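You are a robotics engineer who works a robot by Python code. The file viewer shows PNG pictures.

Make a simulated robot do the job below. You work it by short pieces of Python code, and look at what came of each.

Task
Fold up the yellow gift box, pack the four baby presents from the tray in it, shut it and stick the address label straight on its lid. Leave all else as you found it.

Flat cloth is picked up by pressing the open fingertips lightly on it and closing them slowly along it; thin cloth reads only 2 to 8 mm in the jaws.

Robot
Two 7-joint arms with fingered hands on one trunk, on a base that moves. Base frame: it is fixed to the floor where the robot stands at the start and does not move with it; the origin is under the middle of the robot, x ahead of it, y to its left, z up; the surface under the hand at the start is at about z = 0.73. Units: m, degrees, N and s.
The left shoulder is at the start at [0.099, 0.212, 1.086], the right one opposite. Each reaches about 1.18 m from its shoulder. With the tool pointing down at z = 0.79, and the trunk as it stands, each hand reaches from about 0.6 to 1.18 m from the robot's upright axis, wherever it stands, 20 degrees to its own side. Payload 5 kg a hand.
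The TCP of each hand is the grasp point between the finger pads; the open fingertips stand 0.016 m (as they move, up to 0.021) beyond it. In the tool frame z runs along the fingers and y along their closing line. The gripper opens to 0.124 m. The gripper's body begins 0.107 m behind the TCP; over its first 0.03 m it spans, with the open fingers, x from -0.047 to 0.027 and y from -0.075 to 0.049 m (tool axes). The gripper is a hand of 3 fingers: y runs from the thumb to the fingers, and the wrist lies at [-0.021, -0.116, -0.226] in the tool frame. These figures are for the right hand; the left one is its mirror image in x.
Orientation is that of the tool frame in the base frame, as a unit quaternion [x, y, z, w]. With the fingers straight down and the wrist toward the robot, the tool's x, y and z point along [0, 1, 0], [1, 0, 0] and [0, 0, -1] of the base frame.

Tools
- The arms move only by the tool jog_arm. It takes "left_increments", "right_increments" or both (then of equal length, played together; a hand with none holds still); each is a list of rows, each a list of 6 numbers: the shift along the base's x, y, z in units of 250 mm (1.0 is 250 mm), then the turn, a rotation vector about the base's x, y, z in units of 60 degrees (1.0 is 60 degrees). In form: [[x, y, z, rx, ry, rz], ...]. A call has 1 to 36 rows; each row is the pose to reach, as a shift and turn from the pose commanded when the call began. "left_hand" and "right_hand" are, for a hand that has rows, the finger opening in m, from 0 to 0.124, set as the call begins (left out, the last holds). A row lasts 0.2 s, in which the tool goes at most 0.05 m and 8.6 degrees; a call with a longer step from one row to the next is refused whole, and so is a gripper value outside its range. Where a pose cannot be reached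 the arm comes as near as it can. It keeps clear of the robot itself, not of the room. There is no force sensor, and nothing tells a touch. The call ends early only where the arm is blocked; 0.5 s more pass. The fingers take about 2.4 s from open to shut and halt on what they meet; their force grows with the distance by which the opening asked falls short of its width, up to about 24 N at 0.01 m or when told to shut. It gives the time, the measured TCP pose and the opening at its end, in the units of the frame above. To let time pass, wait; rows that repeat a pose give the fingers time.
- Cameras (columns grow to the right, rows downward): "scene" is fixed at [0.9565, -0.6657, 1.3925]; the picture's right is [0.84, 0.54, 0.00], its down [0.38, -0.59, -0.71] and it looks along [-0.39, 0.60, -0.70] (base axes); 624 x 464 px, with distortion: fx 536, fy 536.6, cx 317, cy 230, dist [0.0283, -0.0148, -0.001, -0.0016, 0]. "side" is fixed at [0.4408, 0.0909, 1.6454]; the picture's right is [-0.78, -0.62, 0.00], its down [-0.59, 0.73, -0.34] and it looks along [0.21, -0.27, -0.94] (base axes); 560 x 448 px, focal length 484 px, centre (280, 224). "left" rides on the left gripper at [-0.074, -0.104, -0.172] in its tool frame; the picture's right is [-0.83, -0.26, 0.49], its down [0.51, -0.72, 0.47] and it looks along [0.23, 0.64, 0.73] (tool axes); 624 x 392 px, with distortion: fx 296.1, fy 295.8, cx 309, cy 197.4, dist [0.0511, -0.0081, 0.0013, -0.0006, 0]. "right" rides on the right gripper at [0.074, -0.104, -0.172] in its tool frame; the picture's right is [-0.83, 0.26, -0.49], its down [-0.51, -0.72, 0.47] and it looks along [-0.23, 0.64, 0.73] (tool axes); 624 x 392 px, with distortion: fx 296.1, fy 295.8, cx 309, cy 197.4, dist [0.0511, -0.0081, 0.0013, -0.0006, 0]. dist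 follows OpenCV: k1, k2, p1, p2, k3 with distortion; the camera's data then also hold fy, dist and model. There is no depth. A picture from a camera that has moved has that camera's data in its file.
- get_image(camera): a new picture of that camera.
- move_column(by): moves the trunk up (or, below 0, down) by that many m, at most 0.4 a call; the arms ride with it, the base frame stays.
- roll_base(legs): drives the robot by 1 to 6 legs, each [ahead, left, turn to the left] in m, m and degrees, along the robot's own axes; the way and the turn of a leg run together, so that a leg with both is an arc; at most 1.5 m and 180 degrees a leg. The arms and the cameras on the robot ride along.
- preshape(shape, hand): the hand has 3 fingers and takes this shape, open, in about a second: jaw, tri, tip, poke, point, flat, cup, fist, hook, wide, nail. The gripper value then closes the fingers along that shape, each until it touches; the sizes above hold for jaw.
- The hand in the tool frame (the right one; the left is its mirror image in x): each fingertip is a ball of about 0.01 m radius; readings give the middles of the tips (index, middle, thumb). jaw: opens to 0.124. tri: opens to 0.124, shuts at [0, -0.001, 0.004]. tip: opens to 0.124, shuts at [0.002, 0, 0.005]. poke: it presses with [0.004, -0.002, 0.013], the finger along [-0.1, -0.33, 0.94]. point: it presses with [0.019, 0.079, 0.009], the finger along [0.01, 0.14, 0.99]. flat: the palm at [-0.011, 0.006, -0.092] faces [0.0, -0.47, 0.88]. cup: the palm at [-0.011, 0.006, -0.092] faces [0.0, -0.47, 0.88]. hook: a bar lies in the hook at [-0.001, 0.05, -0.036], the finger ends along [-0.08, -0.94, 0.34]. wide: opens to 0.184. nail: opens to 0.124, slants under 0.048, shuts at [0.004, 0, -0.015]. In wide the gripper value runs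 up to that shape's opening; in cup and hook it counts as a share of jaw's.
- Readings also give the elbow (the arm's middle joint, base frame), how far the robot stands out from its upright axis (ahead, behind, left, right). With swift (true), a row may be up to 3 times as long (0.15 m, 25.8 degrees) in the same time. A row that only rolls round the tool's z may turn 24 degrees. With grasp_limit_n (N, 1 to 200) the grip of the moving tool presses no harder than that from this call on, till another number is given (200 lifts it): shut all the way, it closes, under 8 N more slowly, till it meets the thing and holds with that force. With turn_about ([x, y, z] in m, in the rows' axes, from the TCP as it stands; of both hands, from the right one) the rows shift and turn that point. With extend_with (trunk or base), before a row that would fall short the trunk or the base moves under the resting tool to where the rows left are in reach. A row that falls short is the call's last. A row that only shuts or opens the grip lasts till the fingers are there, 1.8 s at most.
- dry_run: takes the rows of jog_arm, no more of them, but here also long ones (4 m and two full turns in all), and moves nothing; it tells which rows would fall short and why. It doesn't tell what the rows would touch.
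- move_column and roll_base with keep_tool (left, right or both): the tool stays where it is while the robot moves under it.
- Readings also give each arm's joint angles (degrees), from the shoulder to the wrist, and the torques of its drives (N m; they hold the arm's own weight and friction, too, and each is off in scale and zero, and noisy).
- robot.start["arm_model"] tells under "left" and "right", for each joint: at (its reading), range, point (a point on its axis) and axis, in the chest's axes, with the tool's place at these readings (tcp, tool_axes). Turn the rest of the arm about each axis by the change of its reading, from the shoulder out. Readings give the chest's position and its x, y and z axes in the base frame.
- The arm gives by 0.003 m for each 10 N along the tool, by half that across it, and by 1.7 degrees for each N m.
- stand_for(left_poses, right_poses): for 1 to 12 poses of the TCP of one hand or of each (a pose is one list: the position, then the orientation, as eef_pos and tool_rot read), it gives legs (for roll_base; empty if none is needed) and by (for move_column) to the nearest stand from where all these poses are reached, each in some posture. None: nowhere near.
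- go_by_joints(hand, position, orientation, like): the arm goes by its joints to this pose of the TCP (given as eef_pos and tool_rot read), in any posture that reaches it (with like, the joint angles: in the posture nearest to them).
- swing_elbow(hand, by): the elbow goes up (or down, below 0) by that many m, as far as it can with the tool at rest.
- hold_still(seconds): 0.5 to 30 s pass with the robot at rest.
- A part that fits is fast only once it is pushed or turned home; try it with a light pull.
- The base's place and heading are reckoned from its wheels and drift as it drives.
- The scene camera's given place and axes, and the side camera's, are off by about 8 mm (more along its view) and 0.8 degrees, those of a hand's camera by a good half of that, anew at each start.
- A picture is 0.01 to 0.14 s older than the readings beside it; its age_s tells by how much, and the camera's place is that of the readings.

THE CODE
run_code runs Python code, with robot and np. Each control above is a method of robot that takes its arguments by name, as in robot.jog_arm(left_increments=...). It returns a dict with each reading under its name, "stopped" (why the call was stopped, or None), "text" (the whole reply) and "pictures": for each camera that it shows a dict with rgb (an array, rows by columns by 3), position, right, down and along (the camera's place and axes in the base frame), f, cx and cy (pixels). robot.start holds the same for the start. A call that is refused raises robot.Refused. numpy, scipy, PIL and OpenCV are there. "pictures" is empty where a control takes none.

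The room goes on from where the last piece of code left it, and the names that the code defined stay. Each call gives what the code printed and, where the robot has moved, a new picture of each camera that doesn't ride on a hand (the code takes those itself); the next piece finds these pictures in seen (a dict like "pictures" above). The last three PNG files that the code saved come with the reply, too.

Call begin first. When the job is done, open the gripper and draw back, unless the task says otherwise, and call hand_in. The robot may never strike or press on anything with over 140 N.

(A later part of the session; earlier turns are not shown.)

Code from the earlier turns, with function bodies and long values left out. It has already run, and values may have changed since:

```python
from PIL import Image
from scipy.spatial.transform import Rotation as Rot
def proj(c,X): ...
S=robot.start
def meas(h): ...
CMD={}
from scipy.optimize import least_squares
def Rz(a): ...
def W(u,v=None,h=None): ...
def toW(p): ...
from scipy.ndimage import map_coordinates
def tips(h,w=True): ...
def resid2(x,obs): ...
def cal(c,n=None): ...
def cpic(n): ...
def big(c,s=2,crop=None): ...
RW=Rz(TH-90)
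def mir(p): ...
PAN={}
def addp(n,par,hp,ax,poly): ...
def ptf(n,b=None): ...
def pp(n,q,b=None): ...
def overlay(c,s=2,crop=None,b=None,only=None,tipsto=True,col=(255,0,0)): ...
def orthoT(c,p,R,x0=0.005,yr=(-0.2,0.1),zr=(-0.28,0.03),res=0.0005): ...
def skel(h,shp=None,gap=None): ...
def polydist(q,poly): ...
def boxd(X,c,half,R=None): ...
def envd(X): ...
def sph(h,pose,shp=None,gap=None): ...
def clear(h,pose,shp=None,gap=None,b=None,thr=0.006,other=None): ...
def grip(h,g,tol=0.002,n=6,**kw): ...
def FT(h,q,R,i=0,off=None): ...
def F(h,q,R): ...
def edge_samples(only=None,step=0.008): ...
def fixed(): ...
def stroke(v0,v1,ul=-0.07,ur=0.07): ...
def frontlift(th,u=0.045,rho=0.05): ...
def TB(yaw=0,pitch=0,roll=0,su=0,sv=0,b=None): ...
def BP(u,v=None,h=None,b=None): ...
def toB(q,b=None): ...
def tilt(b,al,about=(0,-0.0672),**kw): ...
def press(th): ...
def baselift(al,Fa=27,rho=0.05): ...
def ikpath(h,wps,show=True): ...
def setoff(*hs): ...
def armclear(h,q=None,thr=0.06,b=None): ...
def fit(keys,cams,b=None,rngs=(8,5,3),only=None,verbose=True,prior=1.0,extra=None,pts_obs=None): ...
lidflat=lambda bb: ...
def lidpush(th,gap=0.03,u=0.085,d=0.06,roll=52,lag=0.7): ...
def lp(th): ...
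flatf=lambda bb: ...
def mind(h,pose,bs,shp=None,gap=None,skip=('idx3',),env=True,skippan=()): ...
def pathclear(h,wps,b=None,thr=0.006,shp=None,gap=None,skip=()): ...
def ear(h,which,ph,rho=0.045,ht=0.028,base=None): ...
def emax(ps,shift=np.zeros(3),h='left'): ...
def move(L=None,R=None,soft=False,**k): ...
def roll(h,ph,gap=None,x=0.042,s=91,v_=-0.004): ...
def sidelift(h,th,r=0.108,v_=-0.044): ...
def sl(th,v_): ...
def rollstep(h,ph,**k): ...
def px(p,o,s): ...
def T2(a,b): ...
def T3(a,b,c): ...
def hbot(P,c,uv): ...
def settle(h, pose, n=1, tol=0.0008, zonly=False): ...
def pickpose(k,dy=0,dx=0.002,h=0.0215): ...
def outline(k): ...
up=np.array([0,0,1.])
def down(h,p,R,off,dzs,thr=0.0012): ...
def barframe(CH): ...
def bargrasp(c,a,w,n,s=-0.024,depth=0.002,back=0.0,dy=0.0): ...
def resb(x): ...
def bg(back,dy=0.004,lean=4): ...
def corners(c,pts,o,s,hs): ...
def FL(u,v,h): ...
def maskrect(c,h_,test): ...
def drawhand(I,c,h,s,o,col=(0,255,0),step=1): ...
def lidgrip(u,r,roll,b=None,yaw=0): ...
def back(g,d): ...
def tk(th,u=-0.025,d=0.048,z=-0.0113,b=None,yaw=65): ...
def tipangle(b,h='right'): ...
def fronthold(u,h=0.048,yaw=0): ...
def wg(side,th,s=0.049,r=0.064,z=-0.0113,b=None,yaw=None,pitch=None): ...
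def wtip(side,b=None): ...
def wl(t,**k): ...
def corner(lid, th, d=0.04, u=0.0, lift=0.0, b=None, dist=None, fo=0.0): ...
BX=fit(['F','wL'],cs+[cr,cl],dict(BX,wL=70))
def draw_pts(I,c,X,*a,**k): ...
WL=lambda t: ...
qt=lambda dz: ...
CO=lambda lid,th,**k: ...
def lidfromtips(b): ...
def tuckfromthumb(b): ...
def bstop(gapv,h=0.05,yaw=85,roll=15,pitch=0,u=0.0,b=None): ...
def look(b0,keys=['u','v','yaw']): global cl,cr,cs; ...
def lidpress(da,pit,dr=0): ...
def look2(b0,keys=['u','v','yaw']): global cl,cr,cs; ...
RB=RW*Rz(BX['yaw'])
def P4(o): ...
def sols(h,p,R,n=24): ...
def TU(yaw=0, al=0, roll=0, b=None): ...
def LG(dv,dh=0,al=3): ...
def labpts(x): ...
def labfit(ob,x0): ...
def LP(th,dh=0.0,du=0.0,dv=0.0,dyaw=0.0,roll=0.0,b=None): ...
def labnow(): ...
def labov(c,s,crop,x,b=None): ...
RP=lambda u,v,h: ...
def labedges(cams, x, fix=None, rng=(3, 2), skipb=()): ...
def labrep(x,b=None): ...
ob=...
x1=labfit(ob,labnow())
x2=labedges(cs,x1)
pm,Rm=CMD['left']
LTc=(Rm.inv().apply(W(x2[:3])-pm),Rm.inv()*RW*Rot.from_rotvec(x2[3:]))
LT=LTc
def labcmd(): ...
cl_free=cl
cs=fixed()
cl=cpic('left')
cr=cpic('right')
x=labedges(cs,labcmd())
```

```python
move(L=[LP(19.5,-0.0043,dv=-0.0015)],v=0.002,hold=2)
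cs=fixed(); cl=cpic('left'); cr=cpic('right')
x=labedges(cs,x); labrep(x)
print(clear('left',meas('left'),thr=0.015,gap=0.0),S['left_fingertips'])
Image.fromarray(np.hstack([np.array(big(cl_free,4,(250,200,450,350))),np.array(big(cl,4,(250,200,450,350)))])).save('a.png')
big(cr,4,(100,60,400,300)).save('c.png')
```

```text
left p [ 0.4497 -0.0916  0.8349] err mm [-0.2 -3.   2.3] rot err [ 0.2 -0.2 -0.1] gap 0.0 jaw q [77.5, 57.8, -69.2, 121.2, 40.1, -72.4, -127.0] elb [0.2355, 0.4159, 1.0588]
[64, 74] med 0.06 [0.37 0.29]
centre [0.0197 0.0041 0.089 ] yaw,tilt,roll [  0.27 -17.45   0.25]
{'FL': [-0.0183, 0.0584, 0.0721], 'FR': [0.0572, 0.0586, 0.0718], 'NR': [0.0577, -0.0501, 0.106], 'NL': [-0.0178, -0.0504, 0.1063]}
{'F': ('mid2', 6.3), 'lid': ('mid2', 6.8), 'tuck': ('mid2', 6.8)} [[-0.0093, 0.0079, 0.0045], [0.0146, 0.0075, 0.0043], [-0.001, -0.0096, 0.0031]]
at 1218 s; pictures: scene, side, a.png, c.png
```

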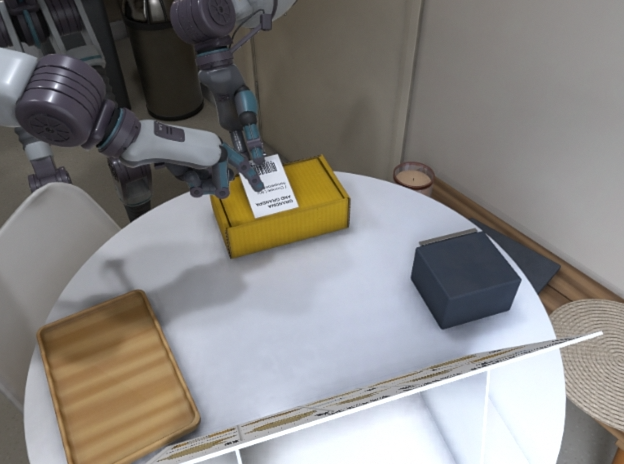

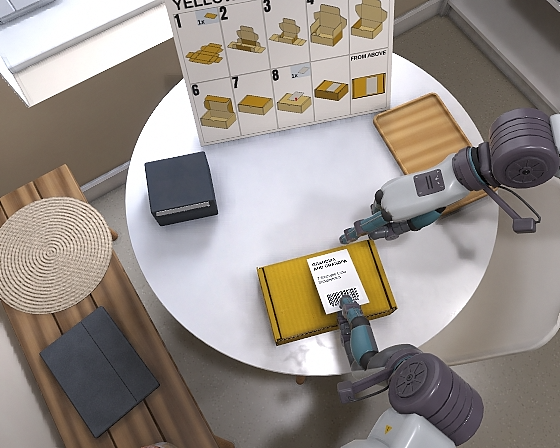

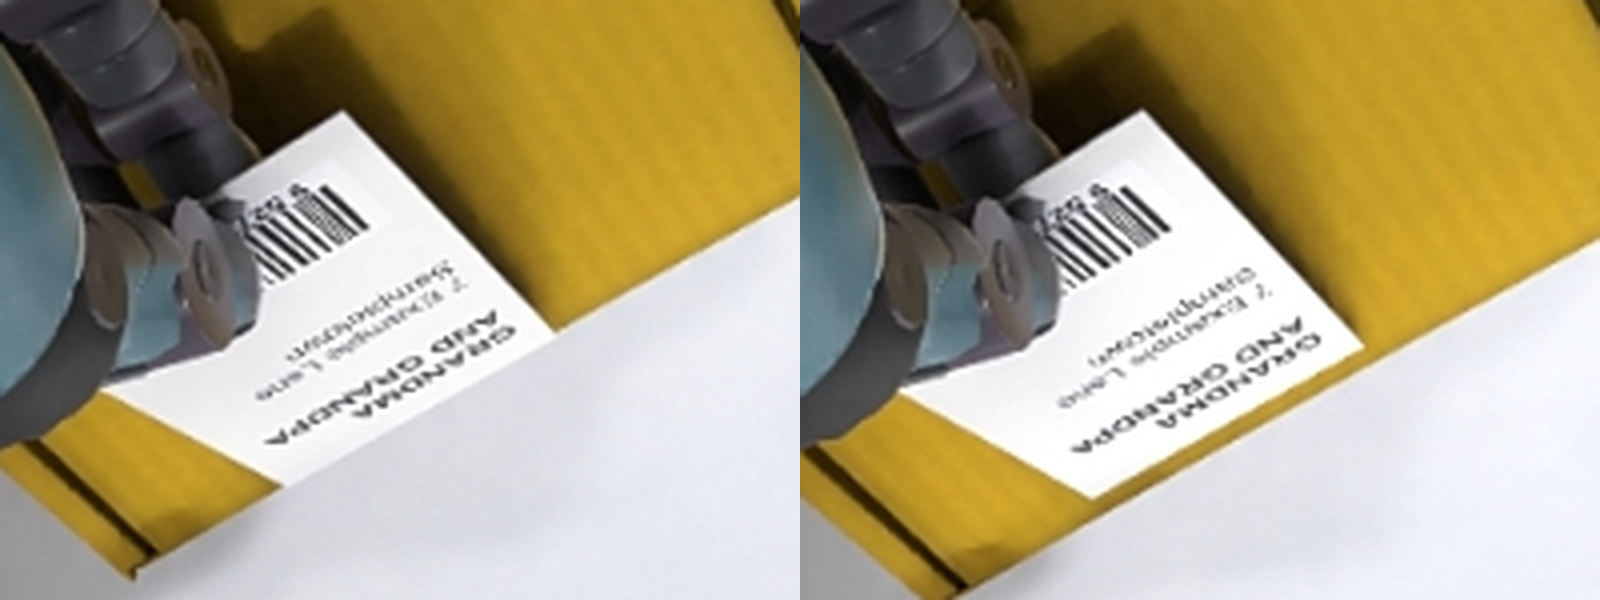

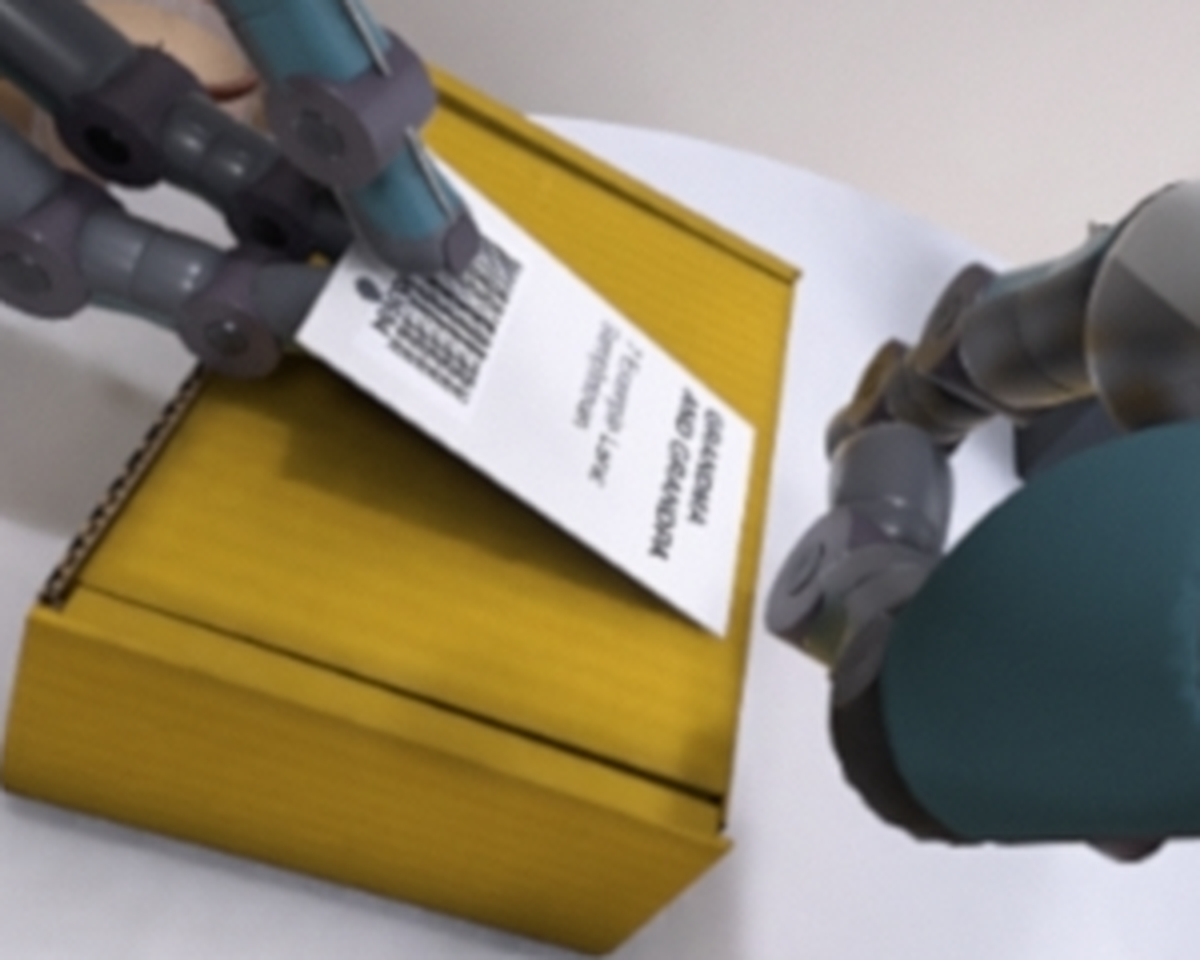

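```python
t0=RP(0.0195,0.0536,0.083)
move(R=[(t0[0]+up*0.025,t0[1]),(t0[0]+up*0.007,t0[1])],v=0.008)
settle('right',(t0[0]+up*0.007,t0[1])); offR=CMD['right'][0]-(t0[0]+up*0.007); print(offR,toB(tips('right')[0]).round(4))
cs=fixed(); cl=cpic('left'); cr=cpic('right')
def tipov(c,s,crop):
    I=big(c,s,crop); draw_pts(I,c,tips('right')[:1],s,np.array(crop[:2]),col=(0,255,0),rad=0.009); return I
tipov(cs[0],8,(215,140,325,240)).save('a.png'); tipov(cs[1],8,(285,215,385,325)).save('b.png'); tipov(cl,6,(270,210,450,370)).save('c.png')
```

```text
right p [ 0.4915 -0.214   0.8097] err mm [2.2 0.7 0.4] rot err [-0.3  0.1  0.1] gap 0.0 point q [109.4, 19.9, -103.3, 77.6, 102.1, -29.4, -23.1] elb [0.032, -0.528, 1.156]
right at [0.0582 0.0255 0.0802] target [0.0587 0.0264 0.0793]
[-0.0022 -0.0007 -0.0004] [0.019  0.0523 0.0906]
at 1220 s; pictures: scene, side, a.png, b.png, c.png
```

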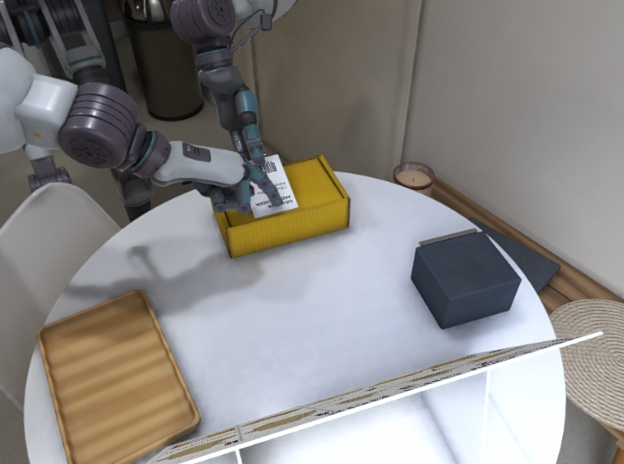

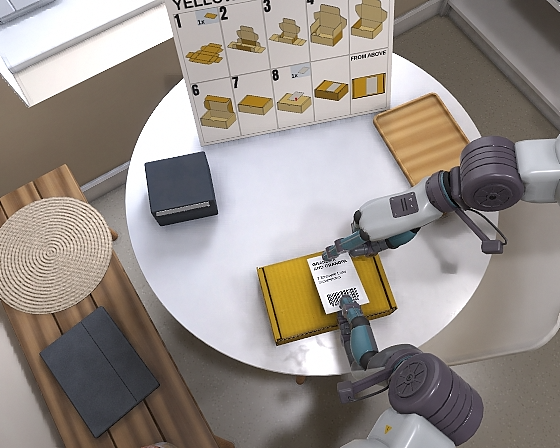

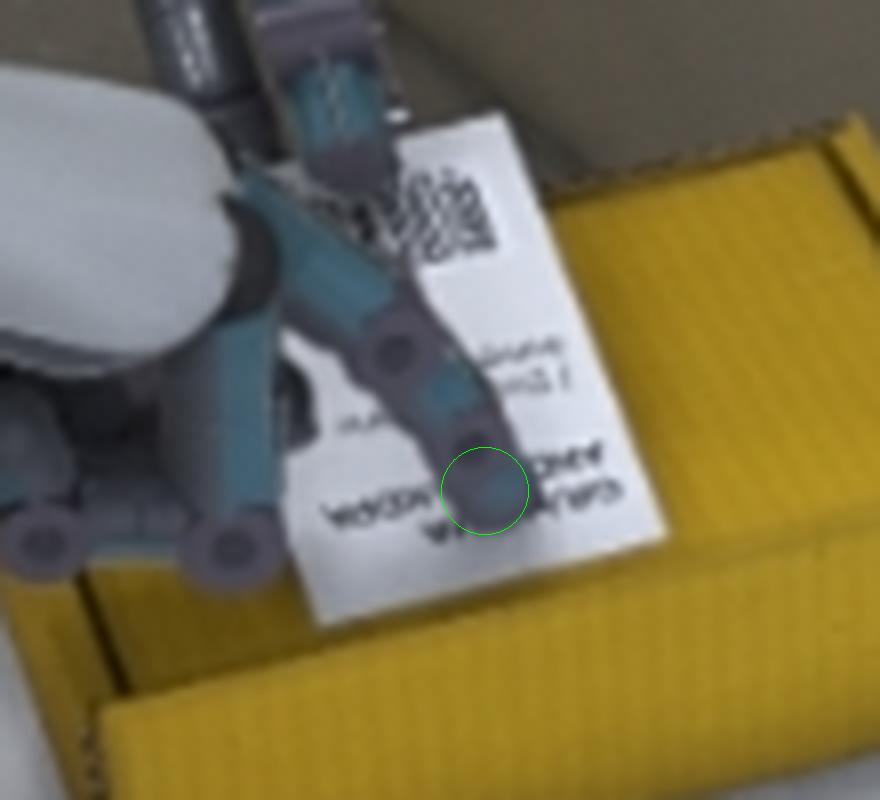

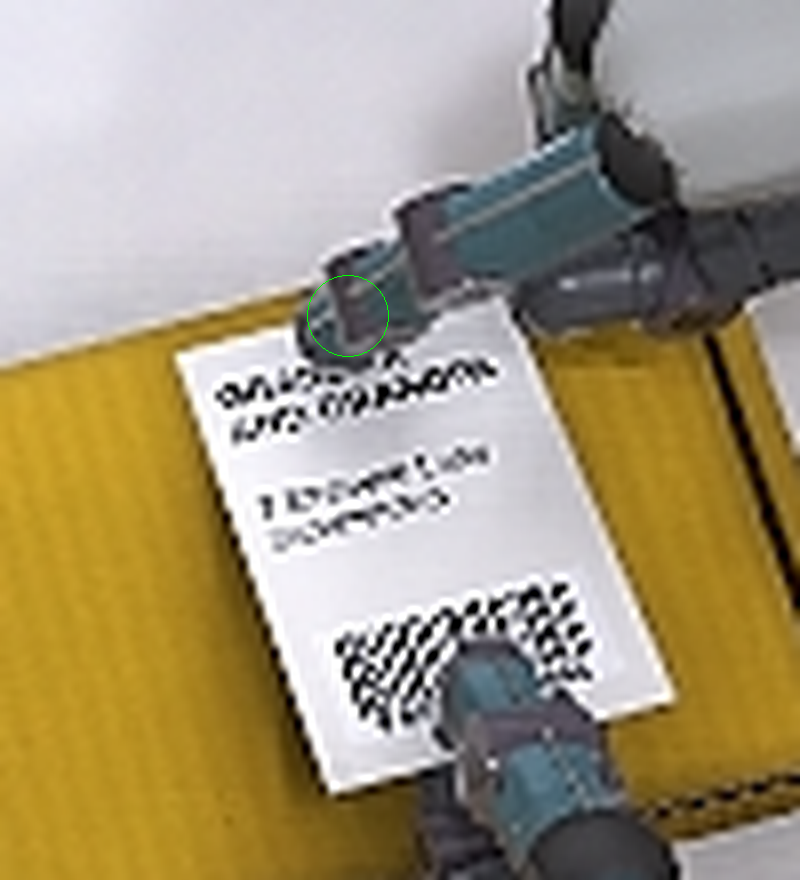

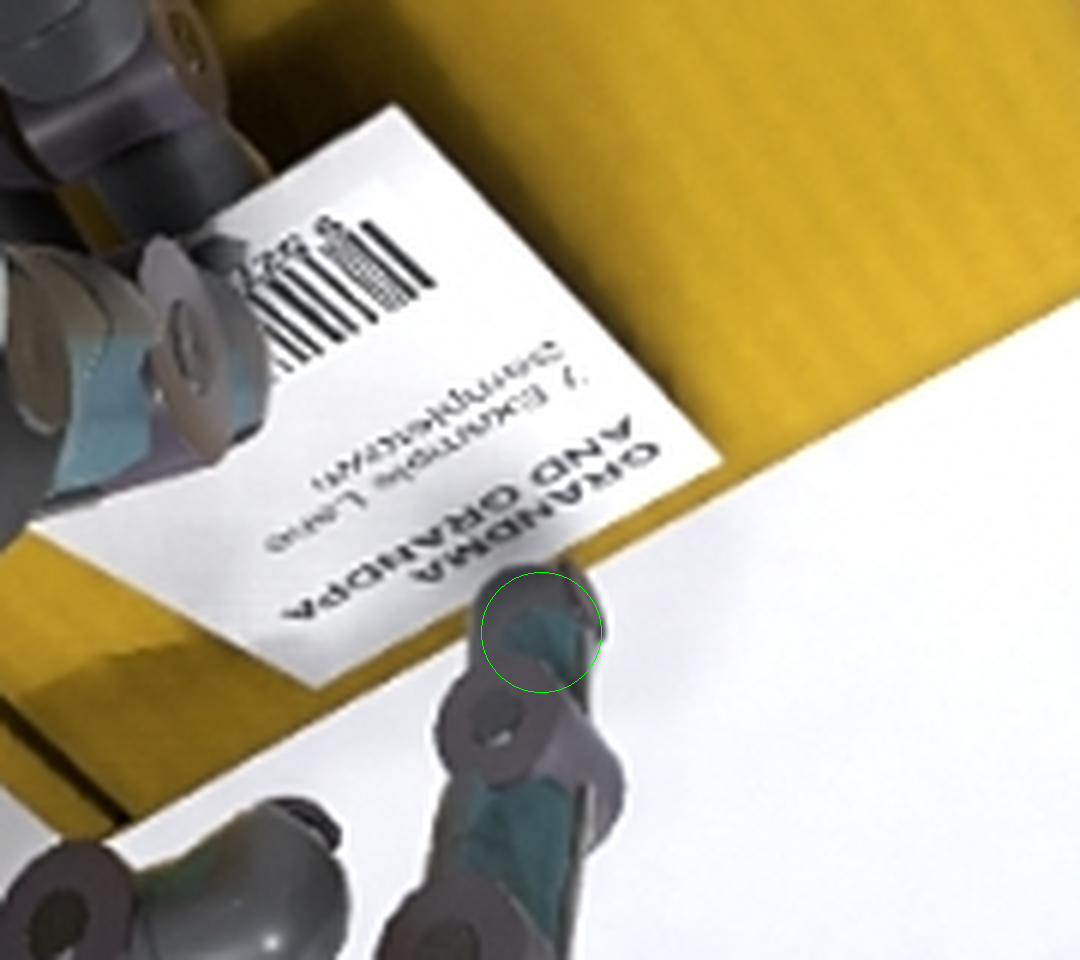

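```python
offR=offR+RB.apply([0,0.003,0])
down('right',t0[0],t0[1],offR,[0.004,0.002,0.0005,-0.001,-0.0025],thr=0.0015)
print(toB(tips('right')[0]).round(4),S['right_fingertips'][0])
cs=fixed(); cl=cpic('left'); cr=cpic('right')
x=labedges(cs,x); labrep(x)
tipov(cs[0],8,(215,140,325,240)).save('a.png'); tipov(cs[1],8,(285,215,385,325)).save('b.png'); tipov(cl,6,(270,210,450,370)).save('c.png')
```

```text
0.004 [0.0592 0.0298 0.0753] -1.0
0.002 [0.0591 0.0288 0.0739] -0.4
0.0005 [0.0591 0.0301 0.0727] -0.1
-0.001 [0.0598 0.03   0.071 ] -0.3
-0.0025 [0.0597 0.0301 0.0702] 0.4
[0.02   0.0571 0.0826] [0.019, 0.078, -0.0016]
[41, 53] med 0.06 [0.41 0.28]
centre [0.02  0.004 0.089] yaw,tilt,roll [  0.17 -17.56  -0.49]
{'FL': [-0.0179, 0.0581, 0.0714], 'FR': [0.0576, 0.0585, 0.0721], 'NR': [0.0579, -0.0502, 0.1065], 'NL': [-0.0175, -0.0506, 0.1058]}
at 1224 s; pictures: scene, side, a.png, b.png, c.png
```

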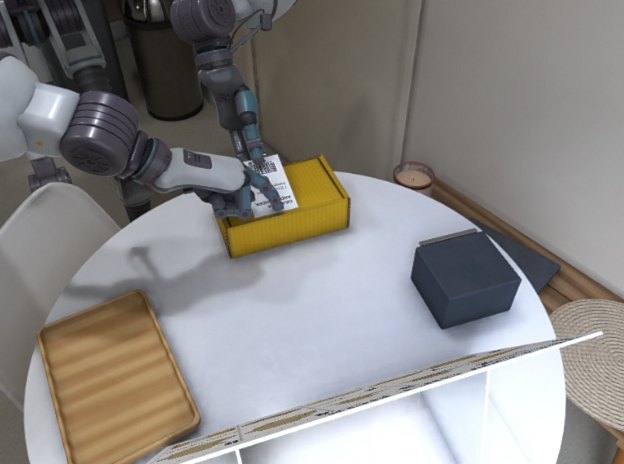

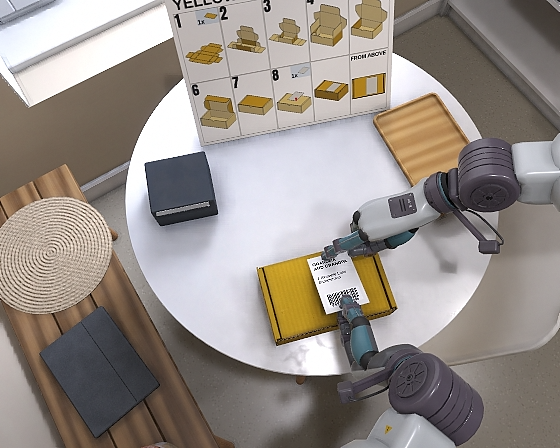

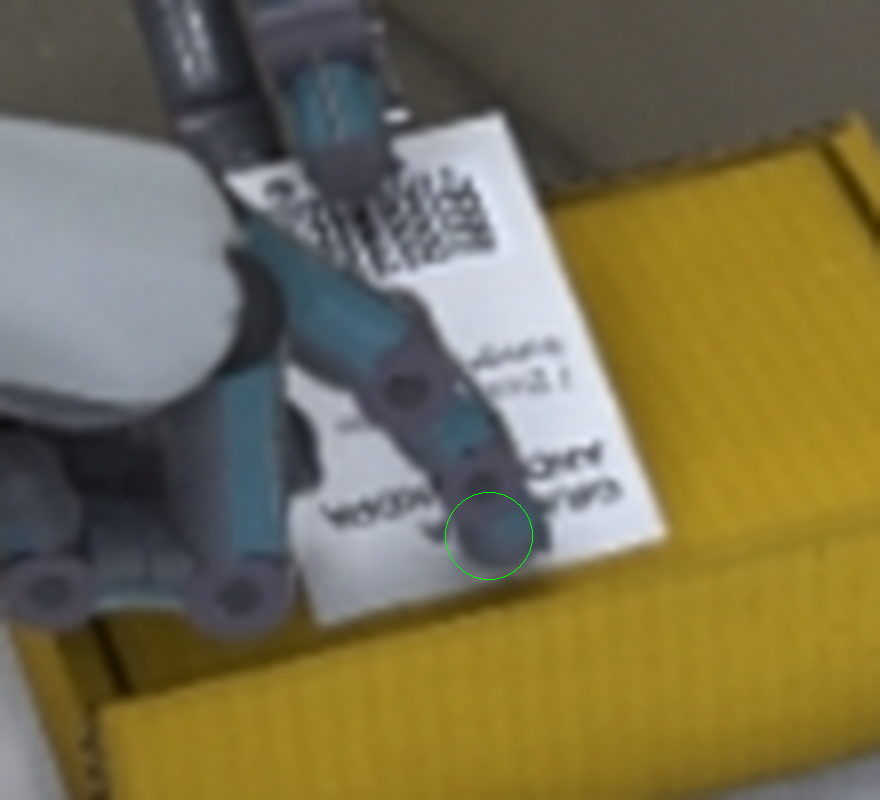

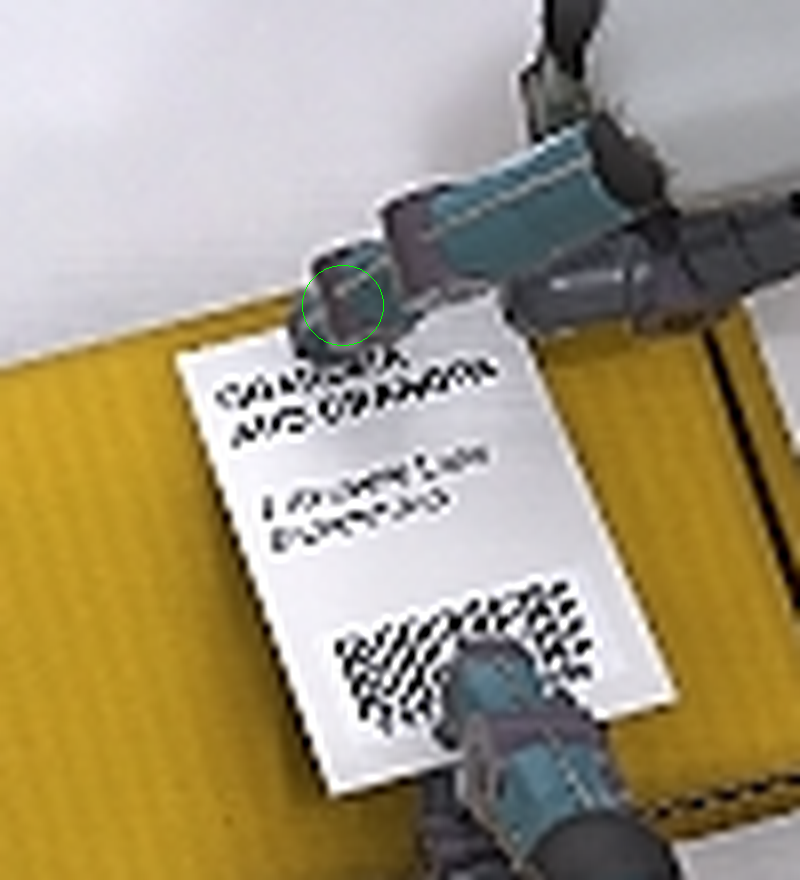

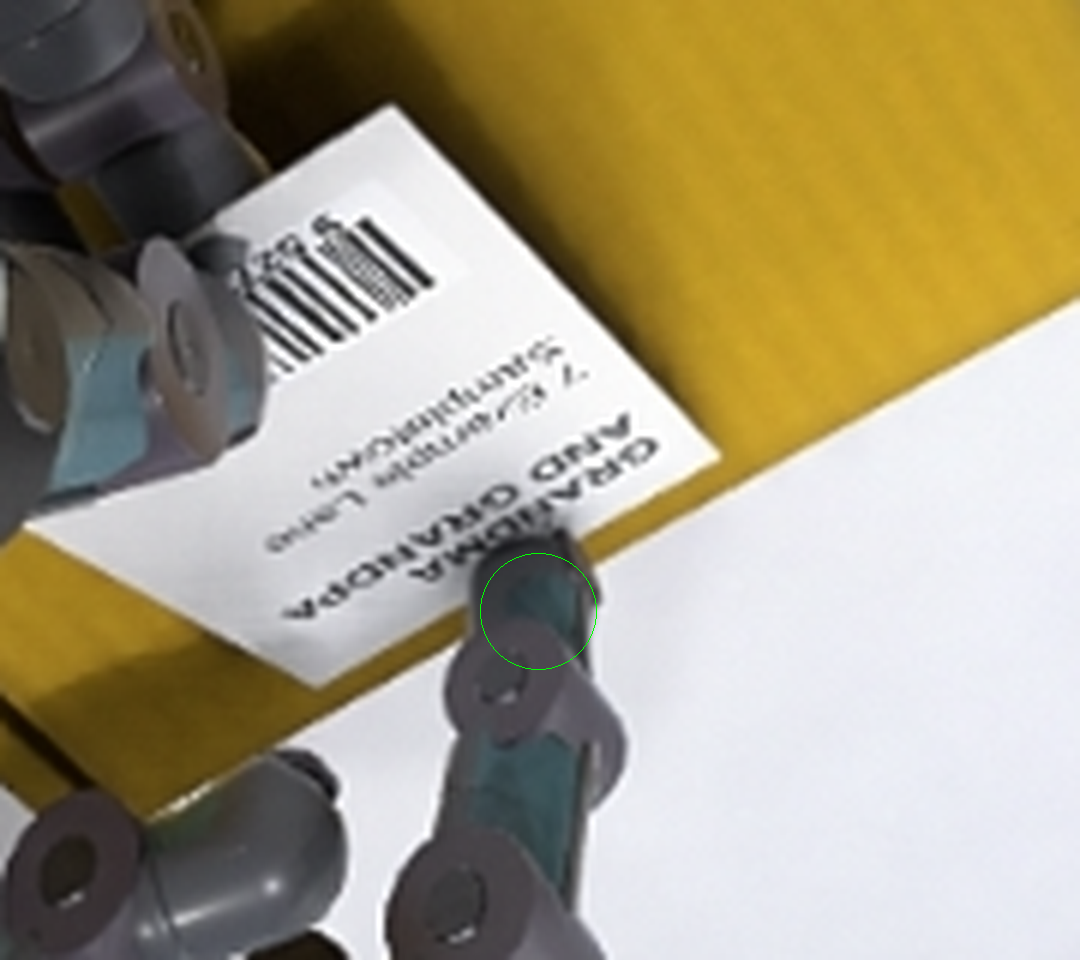

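```python
down('right',t0[0],t0[1],offR,[-0.004],thr=0.0015)
print(toB(tips('right')[0]).round(4),S['right_fingertips'][0])
grip('left',0.006)
cs=fixed(); cl=cpic('left'); cr=cpic('right')
x=labedges(cs,x); labrep(x); print(clear('left',meas('left'),thr=0.015))
tipov(cs[0],8,(215,140,325,240)).save('a.png'); big(cr,4,(60,20,400,300)).save('b.png'); tipov(cl,6,(270,210,450,370)).save('c.png')
```

```text
-0.004 [0.0598 0.03   0.0702] 1.9
[0.0199 0.0561 0.0808] [0.02, 0.0778, 0.0005]
left gap 0.0041 [[-0.0102, 0.0117, 0.005], [0.0159, 0.0098, 0.0048], [-0.0001, -0.0131, 0.0027]]
[41, 54] med 0.06 [0.4  0.27]
centre [0.02   0.0035 0.0879] yaw,tilt,roll [  0.21 -16.45  -0.47]
{'FL': [-0.018, 0.0579, 0.0714], 'FR': [0.0575, 0.0584, 0.072], 'NR': [0.0579, -0.0509, 0.1043], 'NL': [-0.0176, -0.0514, 0.1037]}
{'F': ('mid2', 4.7), 'lid': ('mid2', 5.4), 'tuck': ('mid2', 5.4)}
at 1226 s; pictures: scene, side, a.png, b.png, c.png
```

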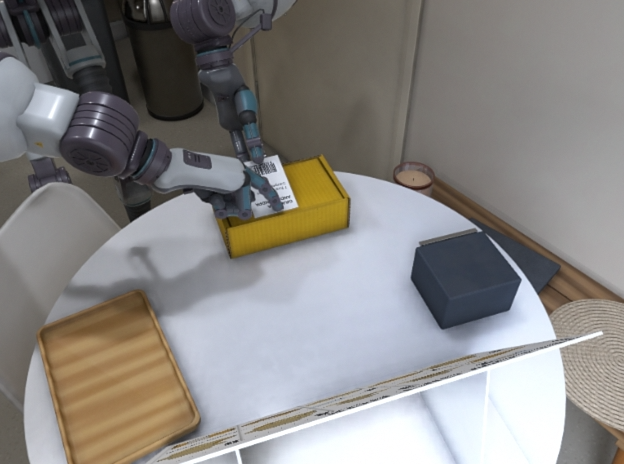

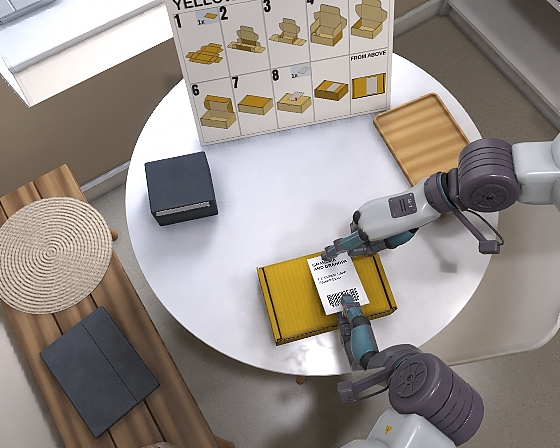

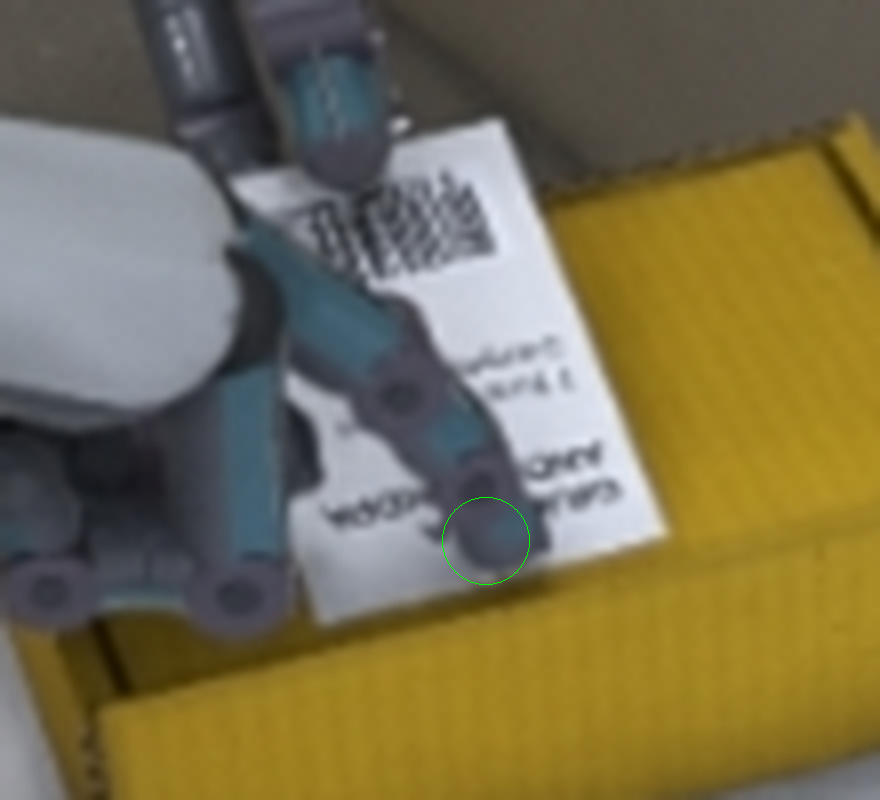

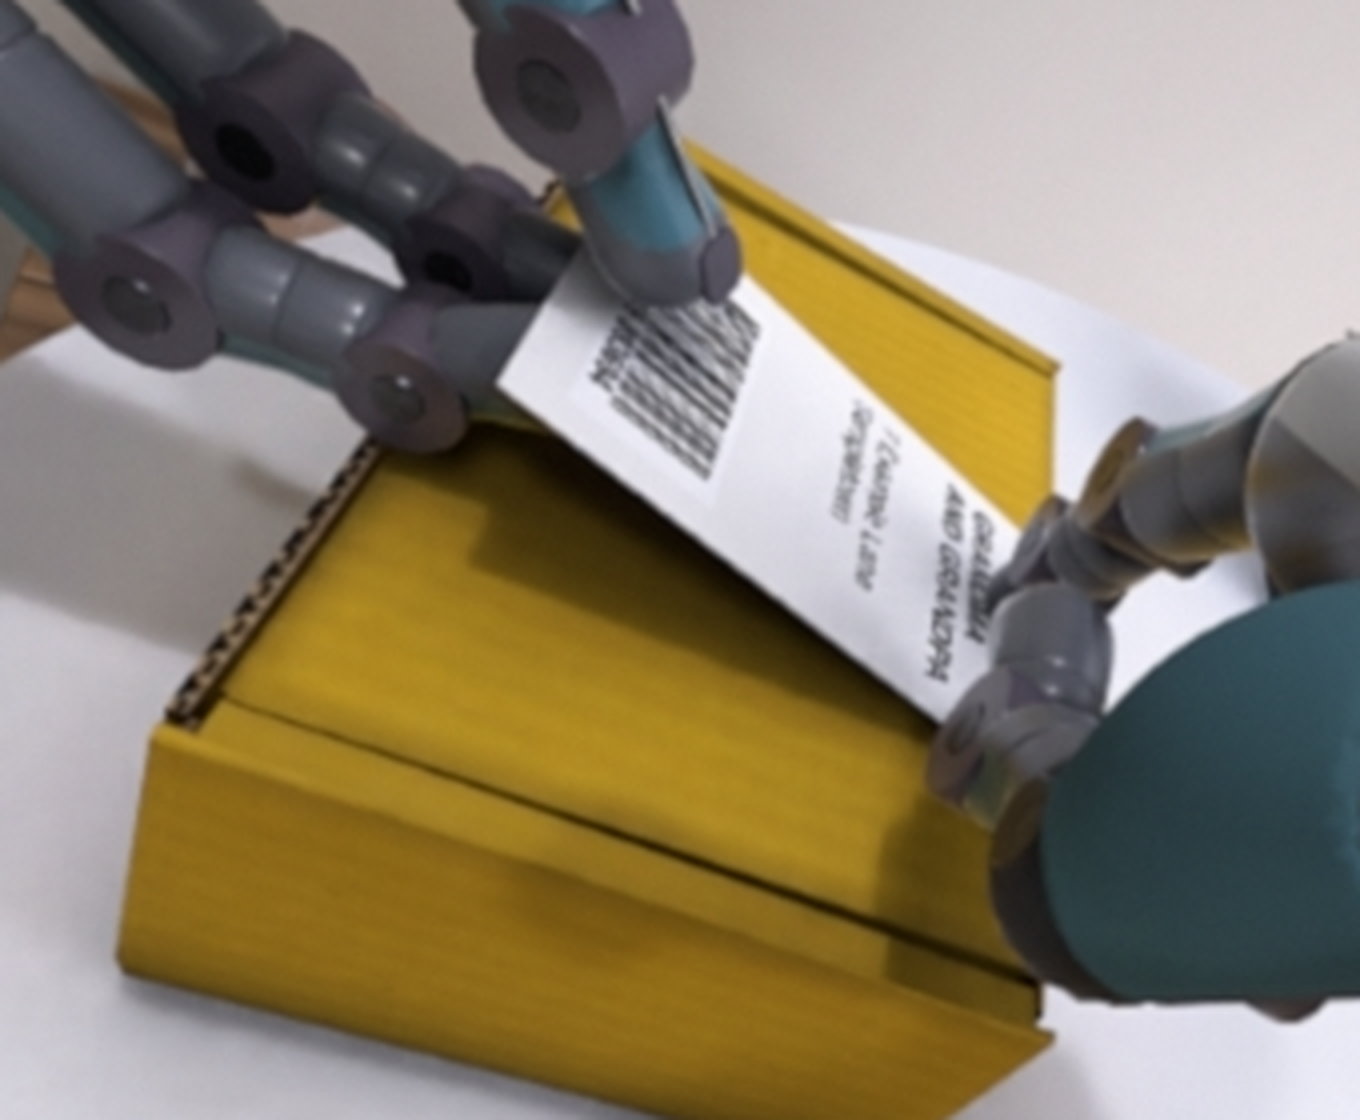

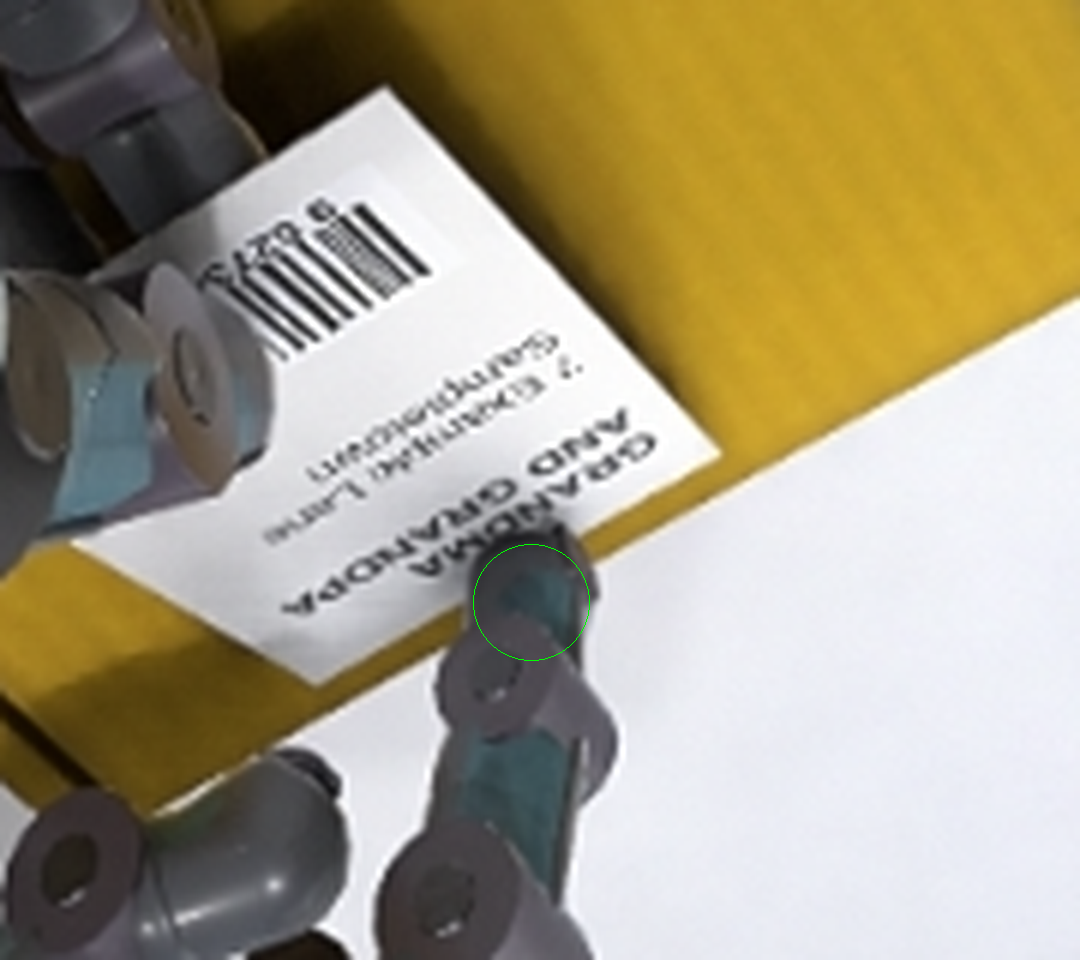

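```python
pL,RL=CMD['left']
move(L=[(pL+RB.apply([0,-0.006,0.0]),RL)],v=0.0015,hold=2)
cs=fixed(); cl=cpic('left'); cr=cpic('right')
x=labedges(cs,x); labrep(x); print(clear('left',meas('left'),thr=0.015), toB(tips('left')).round(4))
big(cr,4,(60,20,400,300)).save('b.png'); tipov(cl,6,(270,210,450,370)).save('c.png')
```

```text
left p [ 0.445  -0.0883  0.8348] err mm [ 0.  -3.2  2.2] rot err [ 0.1 -0.1 -0. ] gap 0.0047 jaw q [77.3, 58.3, -69.1, 122.0, 40.0, -72.5, -126.7] elb [0.2378, 0.4214, 1.0573]
[41, 53] med 0.05 [0.4  0.27]
centre [0.0201 0.0033 0.087 ] yaw,tilt,roll [  0.18 -15.5   -0.46]
{'FL': [-0.0178, 0.058, 0.0714], 'FR': [0.0577, 0.0584, 0.072], 'NR': [0.058, -0.0515, 0.1025], 'NL': [-0.0175, -0.0519, 0.1019]}
{'F': ('mid2', 5.6), 'lid': ('mid2', 6.9), 'tuck': ('mid2', 6.9)} [[ 0.0104 -0.0505  0.0919]
 [ 0.036  -0.0504  0.0917]
 [ 0.0213 -0.0426  0.1157]]
at 1227 s; pictures: scene, side, b.png, c.png
```

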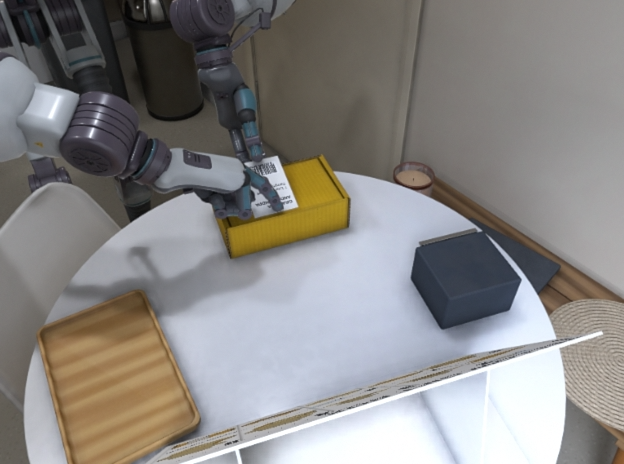

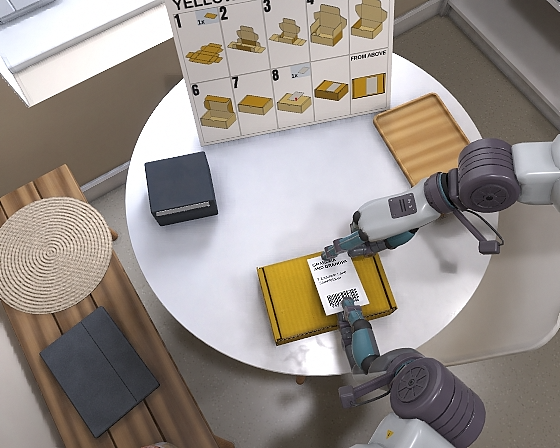

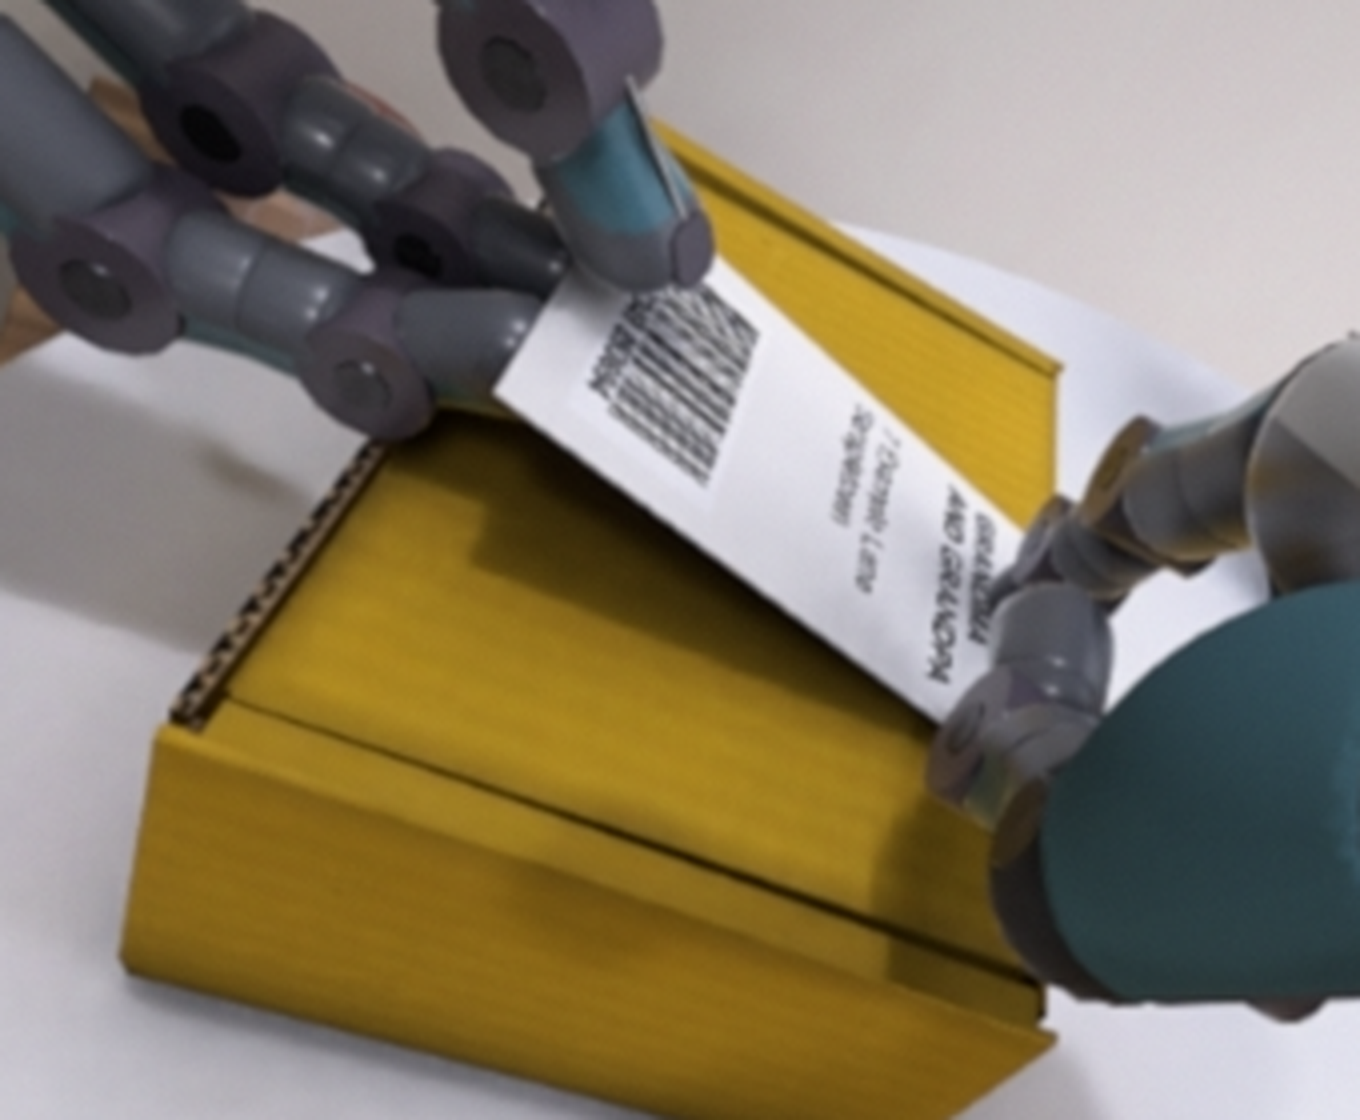

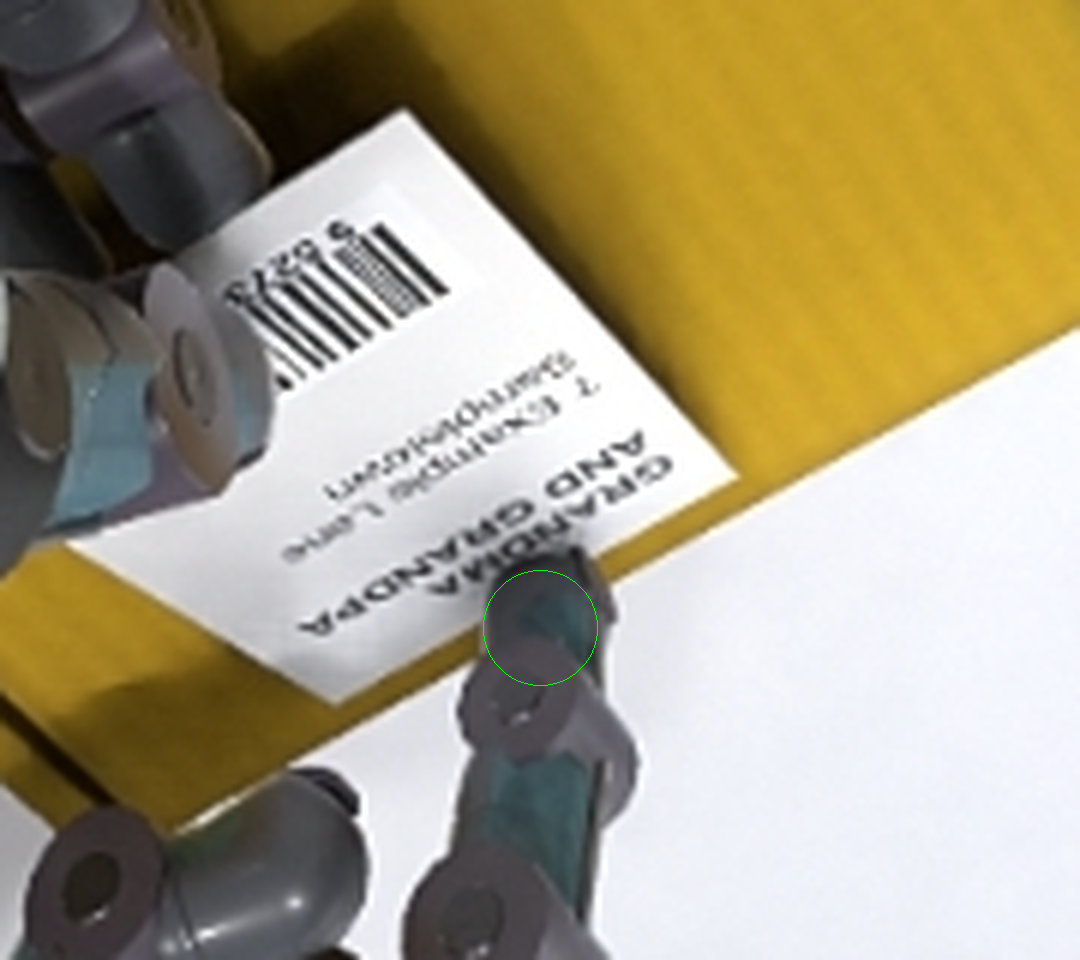

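```python
wps=[(pL+RB.apply([0,-0.011,-0.003]),RL),(pL+RB.apply([0,-0.018,-0.006]),RL),(pL+RB.apply([0,-0.03,-0.006]),RL)]
print(pathclear('left',wps,thr=0.006))
move(L=wps,v=0.002,hold=3)
cs=fixed(); cl=cpic('left'); cr=cpic('right')
x=labedges(cs,np.r_[BP(0.02,0.001,0.0715),0,0,np.radians(BX['yaw'])]); labrep(x)
labov(cs[1],6,(245,220,410,360),x).save('a.png')
big(cr,4,(60,20,400,300)).save('b.png'); tipov(cl,5,(230,160,450,370)).save('c.png')
```

```text
{'F': ('mid3', 2.0, 0.25), 'lid': ('mid3', 2.4, 0.25), 'tuck': ('mid3', 2.4, 0.25)}
left p [ 0.4261 -0.0744  0.8294] err mm [ 0.7 -3.2  2.8] rot err [ 0.2 -0.2 -0.1] gap 0.0072 jaw q [75.7, 60.3, -69.4, 124.9, 38.5, -72.2, -125.1] elb [0.2294, 0.4378, 1.0588]
[45, 58] med 0.05 [0.37 0.26]
centre [0.0203 0.001  0.0696] yaw,tilt,roll [0.1  2.77 0.12]
{'FL': [-0.0176, 0.0579, 0.0724], 'FR': [0.0579, 0.058, 0.0723], 'NR': [0.0581, -0.0559, 0.0668], 'NL': [-0.0174, -0.056, 0.0669]}
at 1231 s; pictures: scene, side, a.png, b.png, c.png
```

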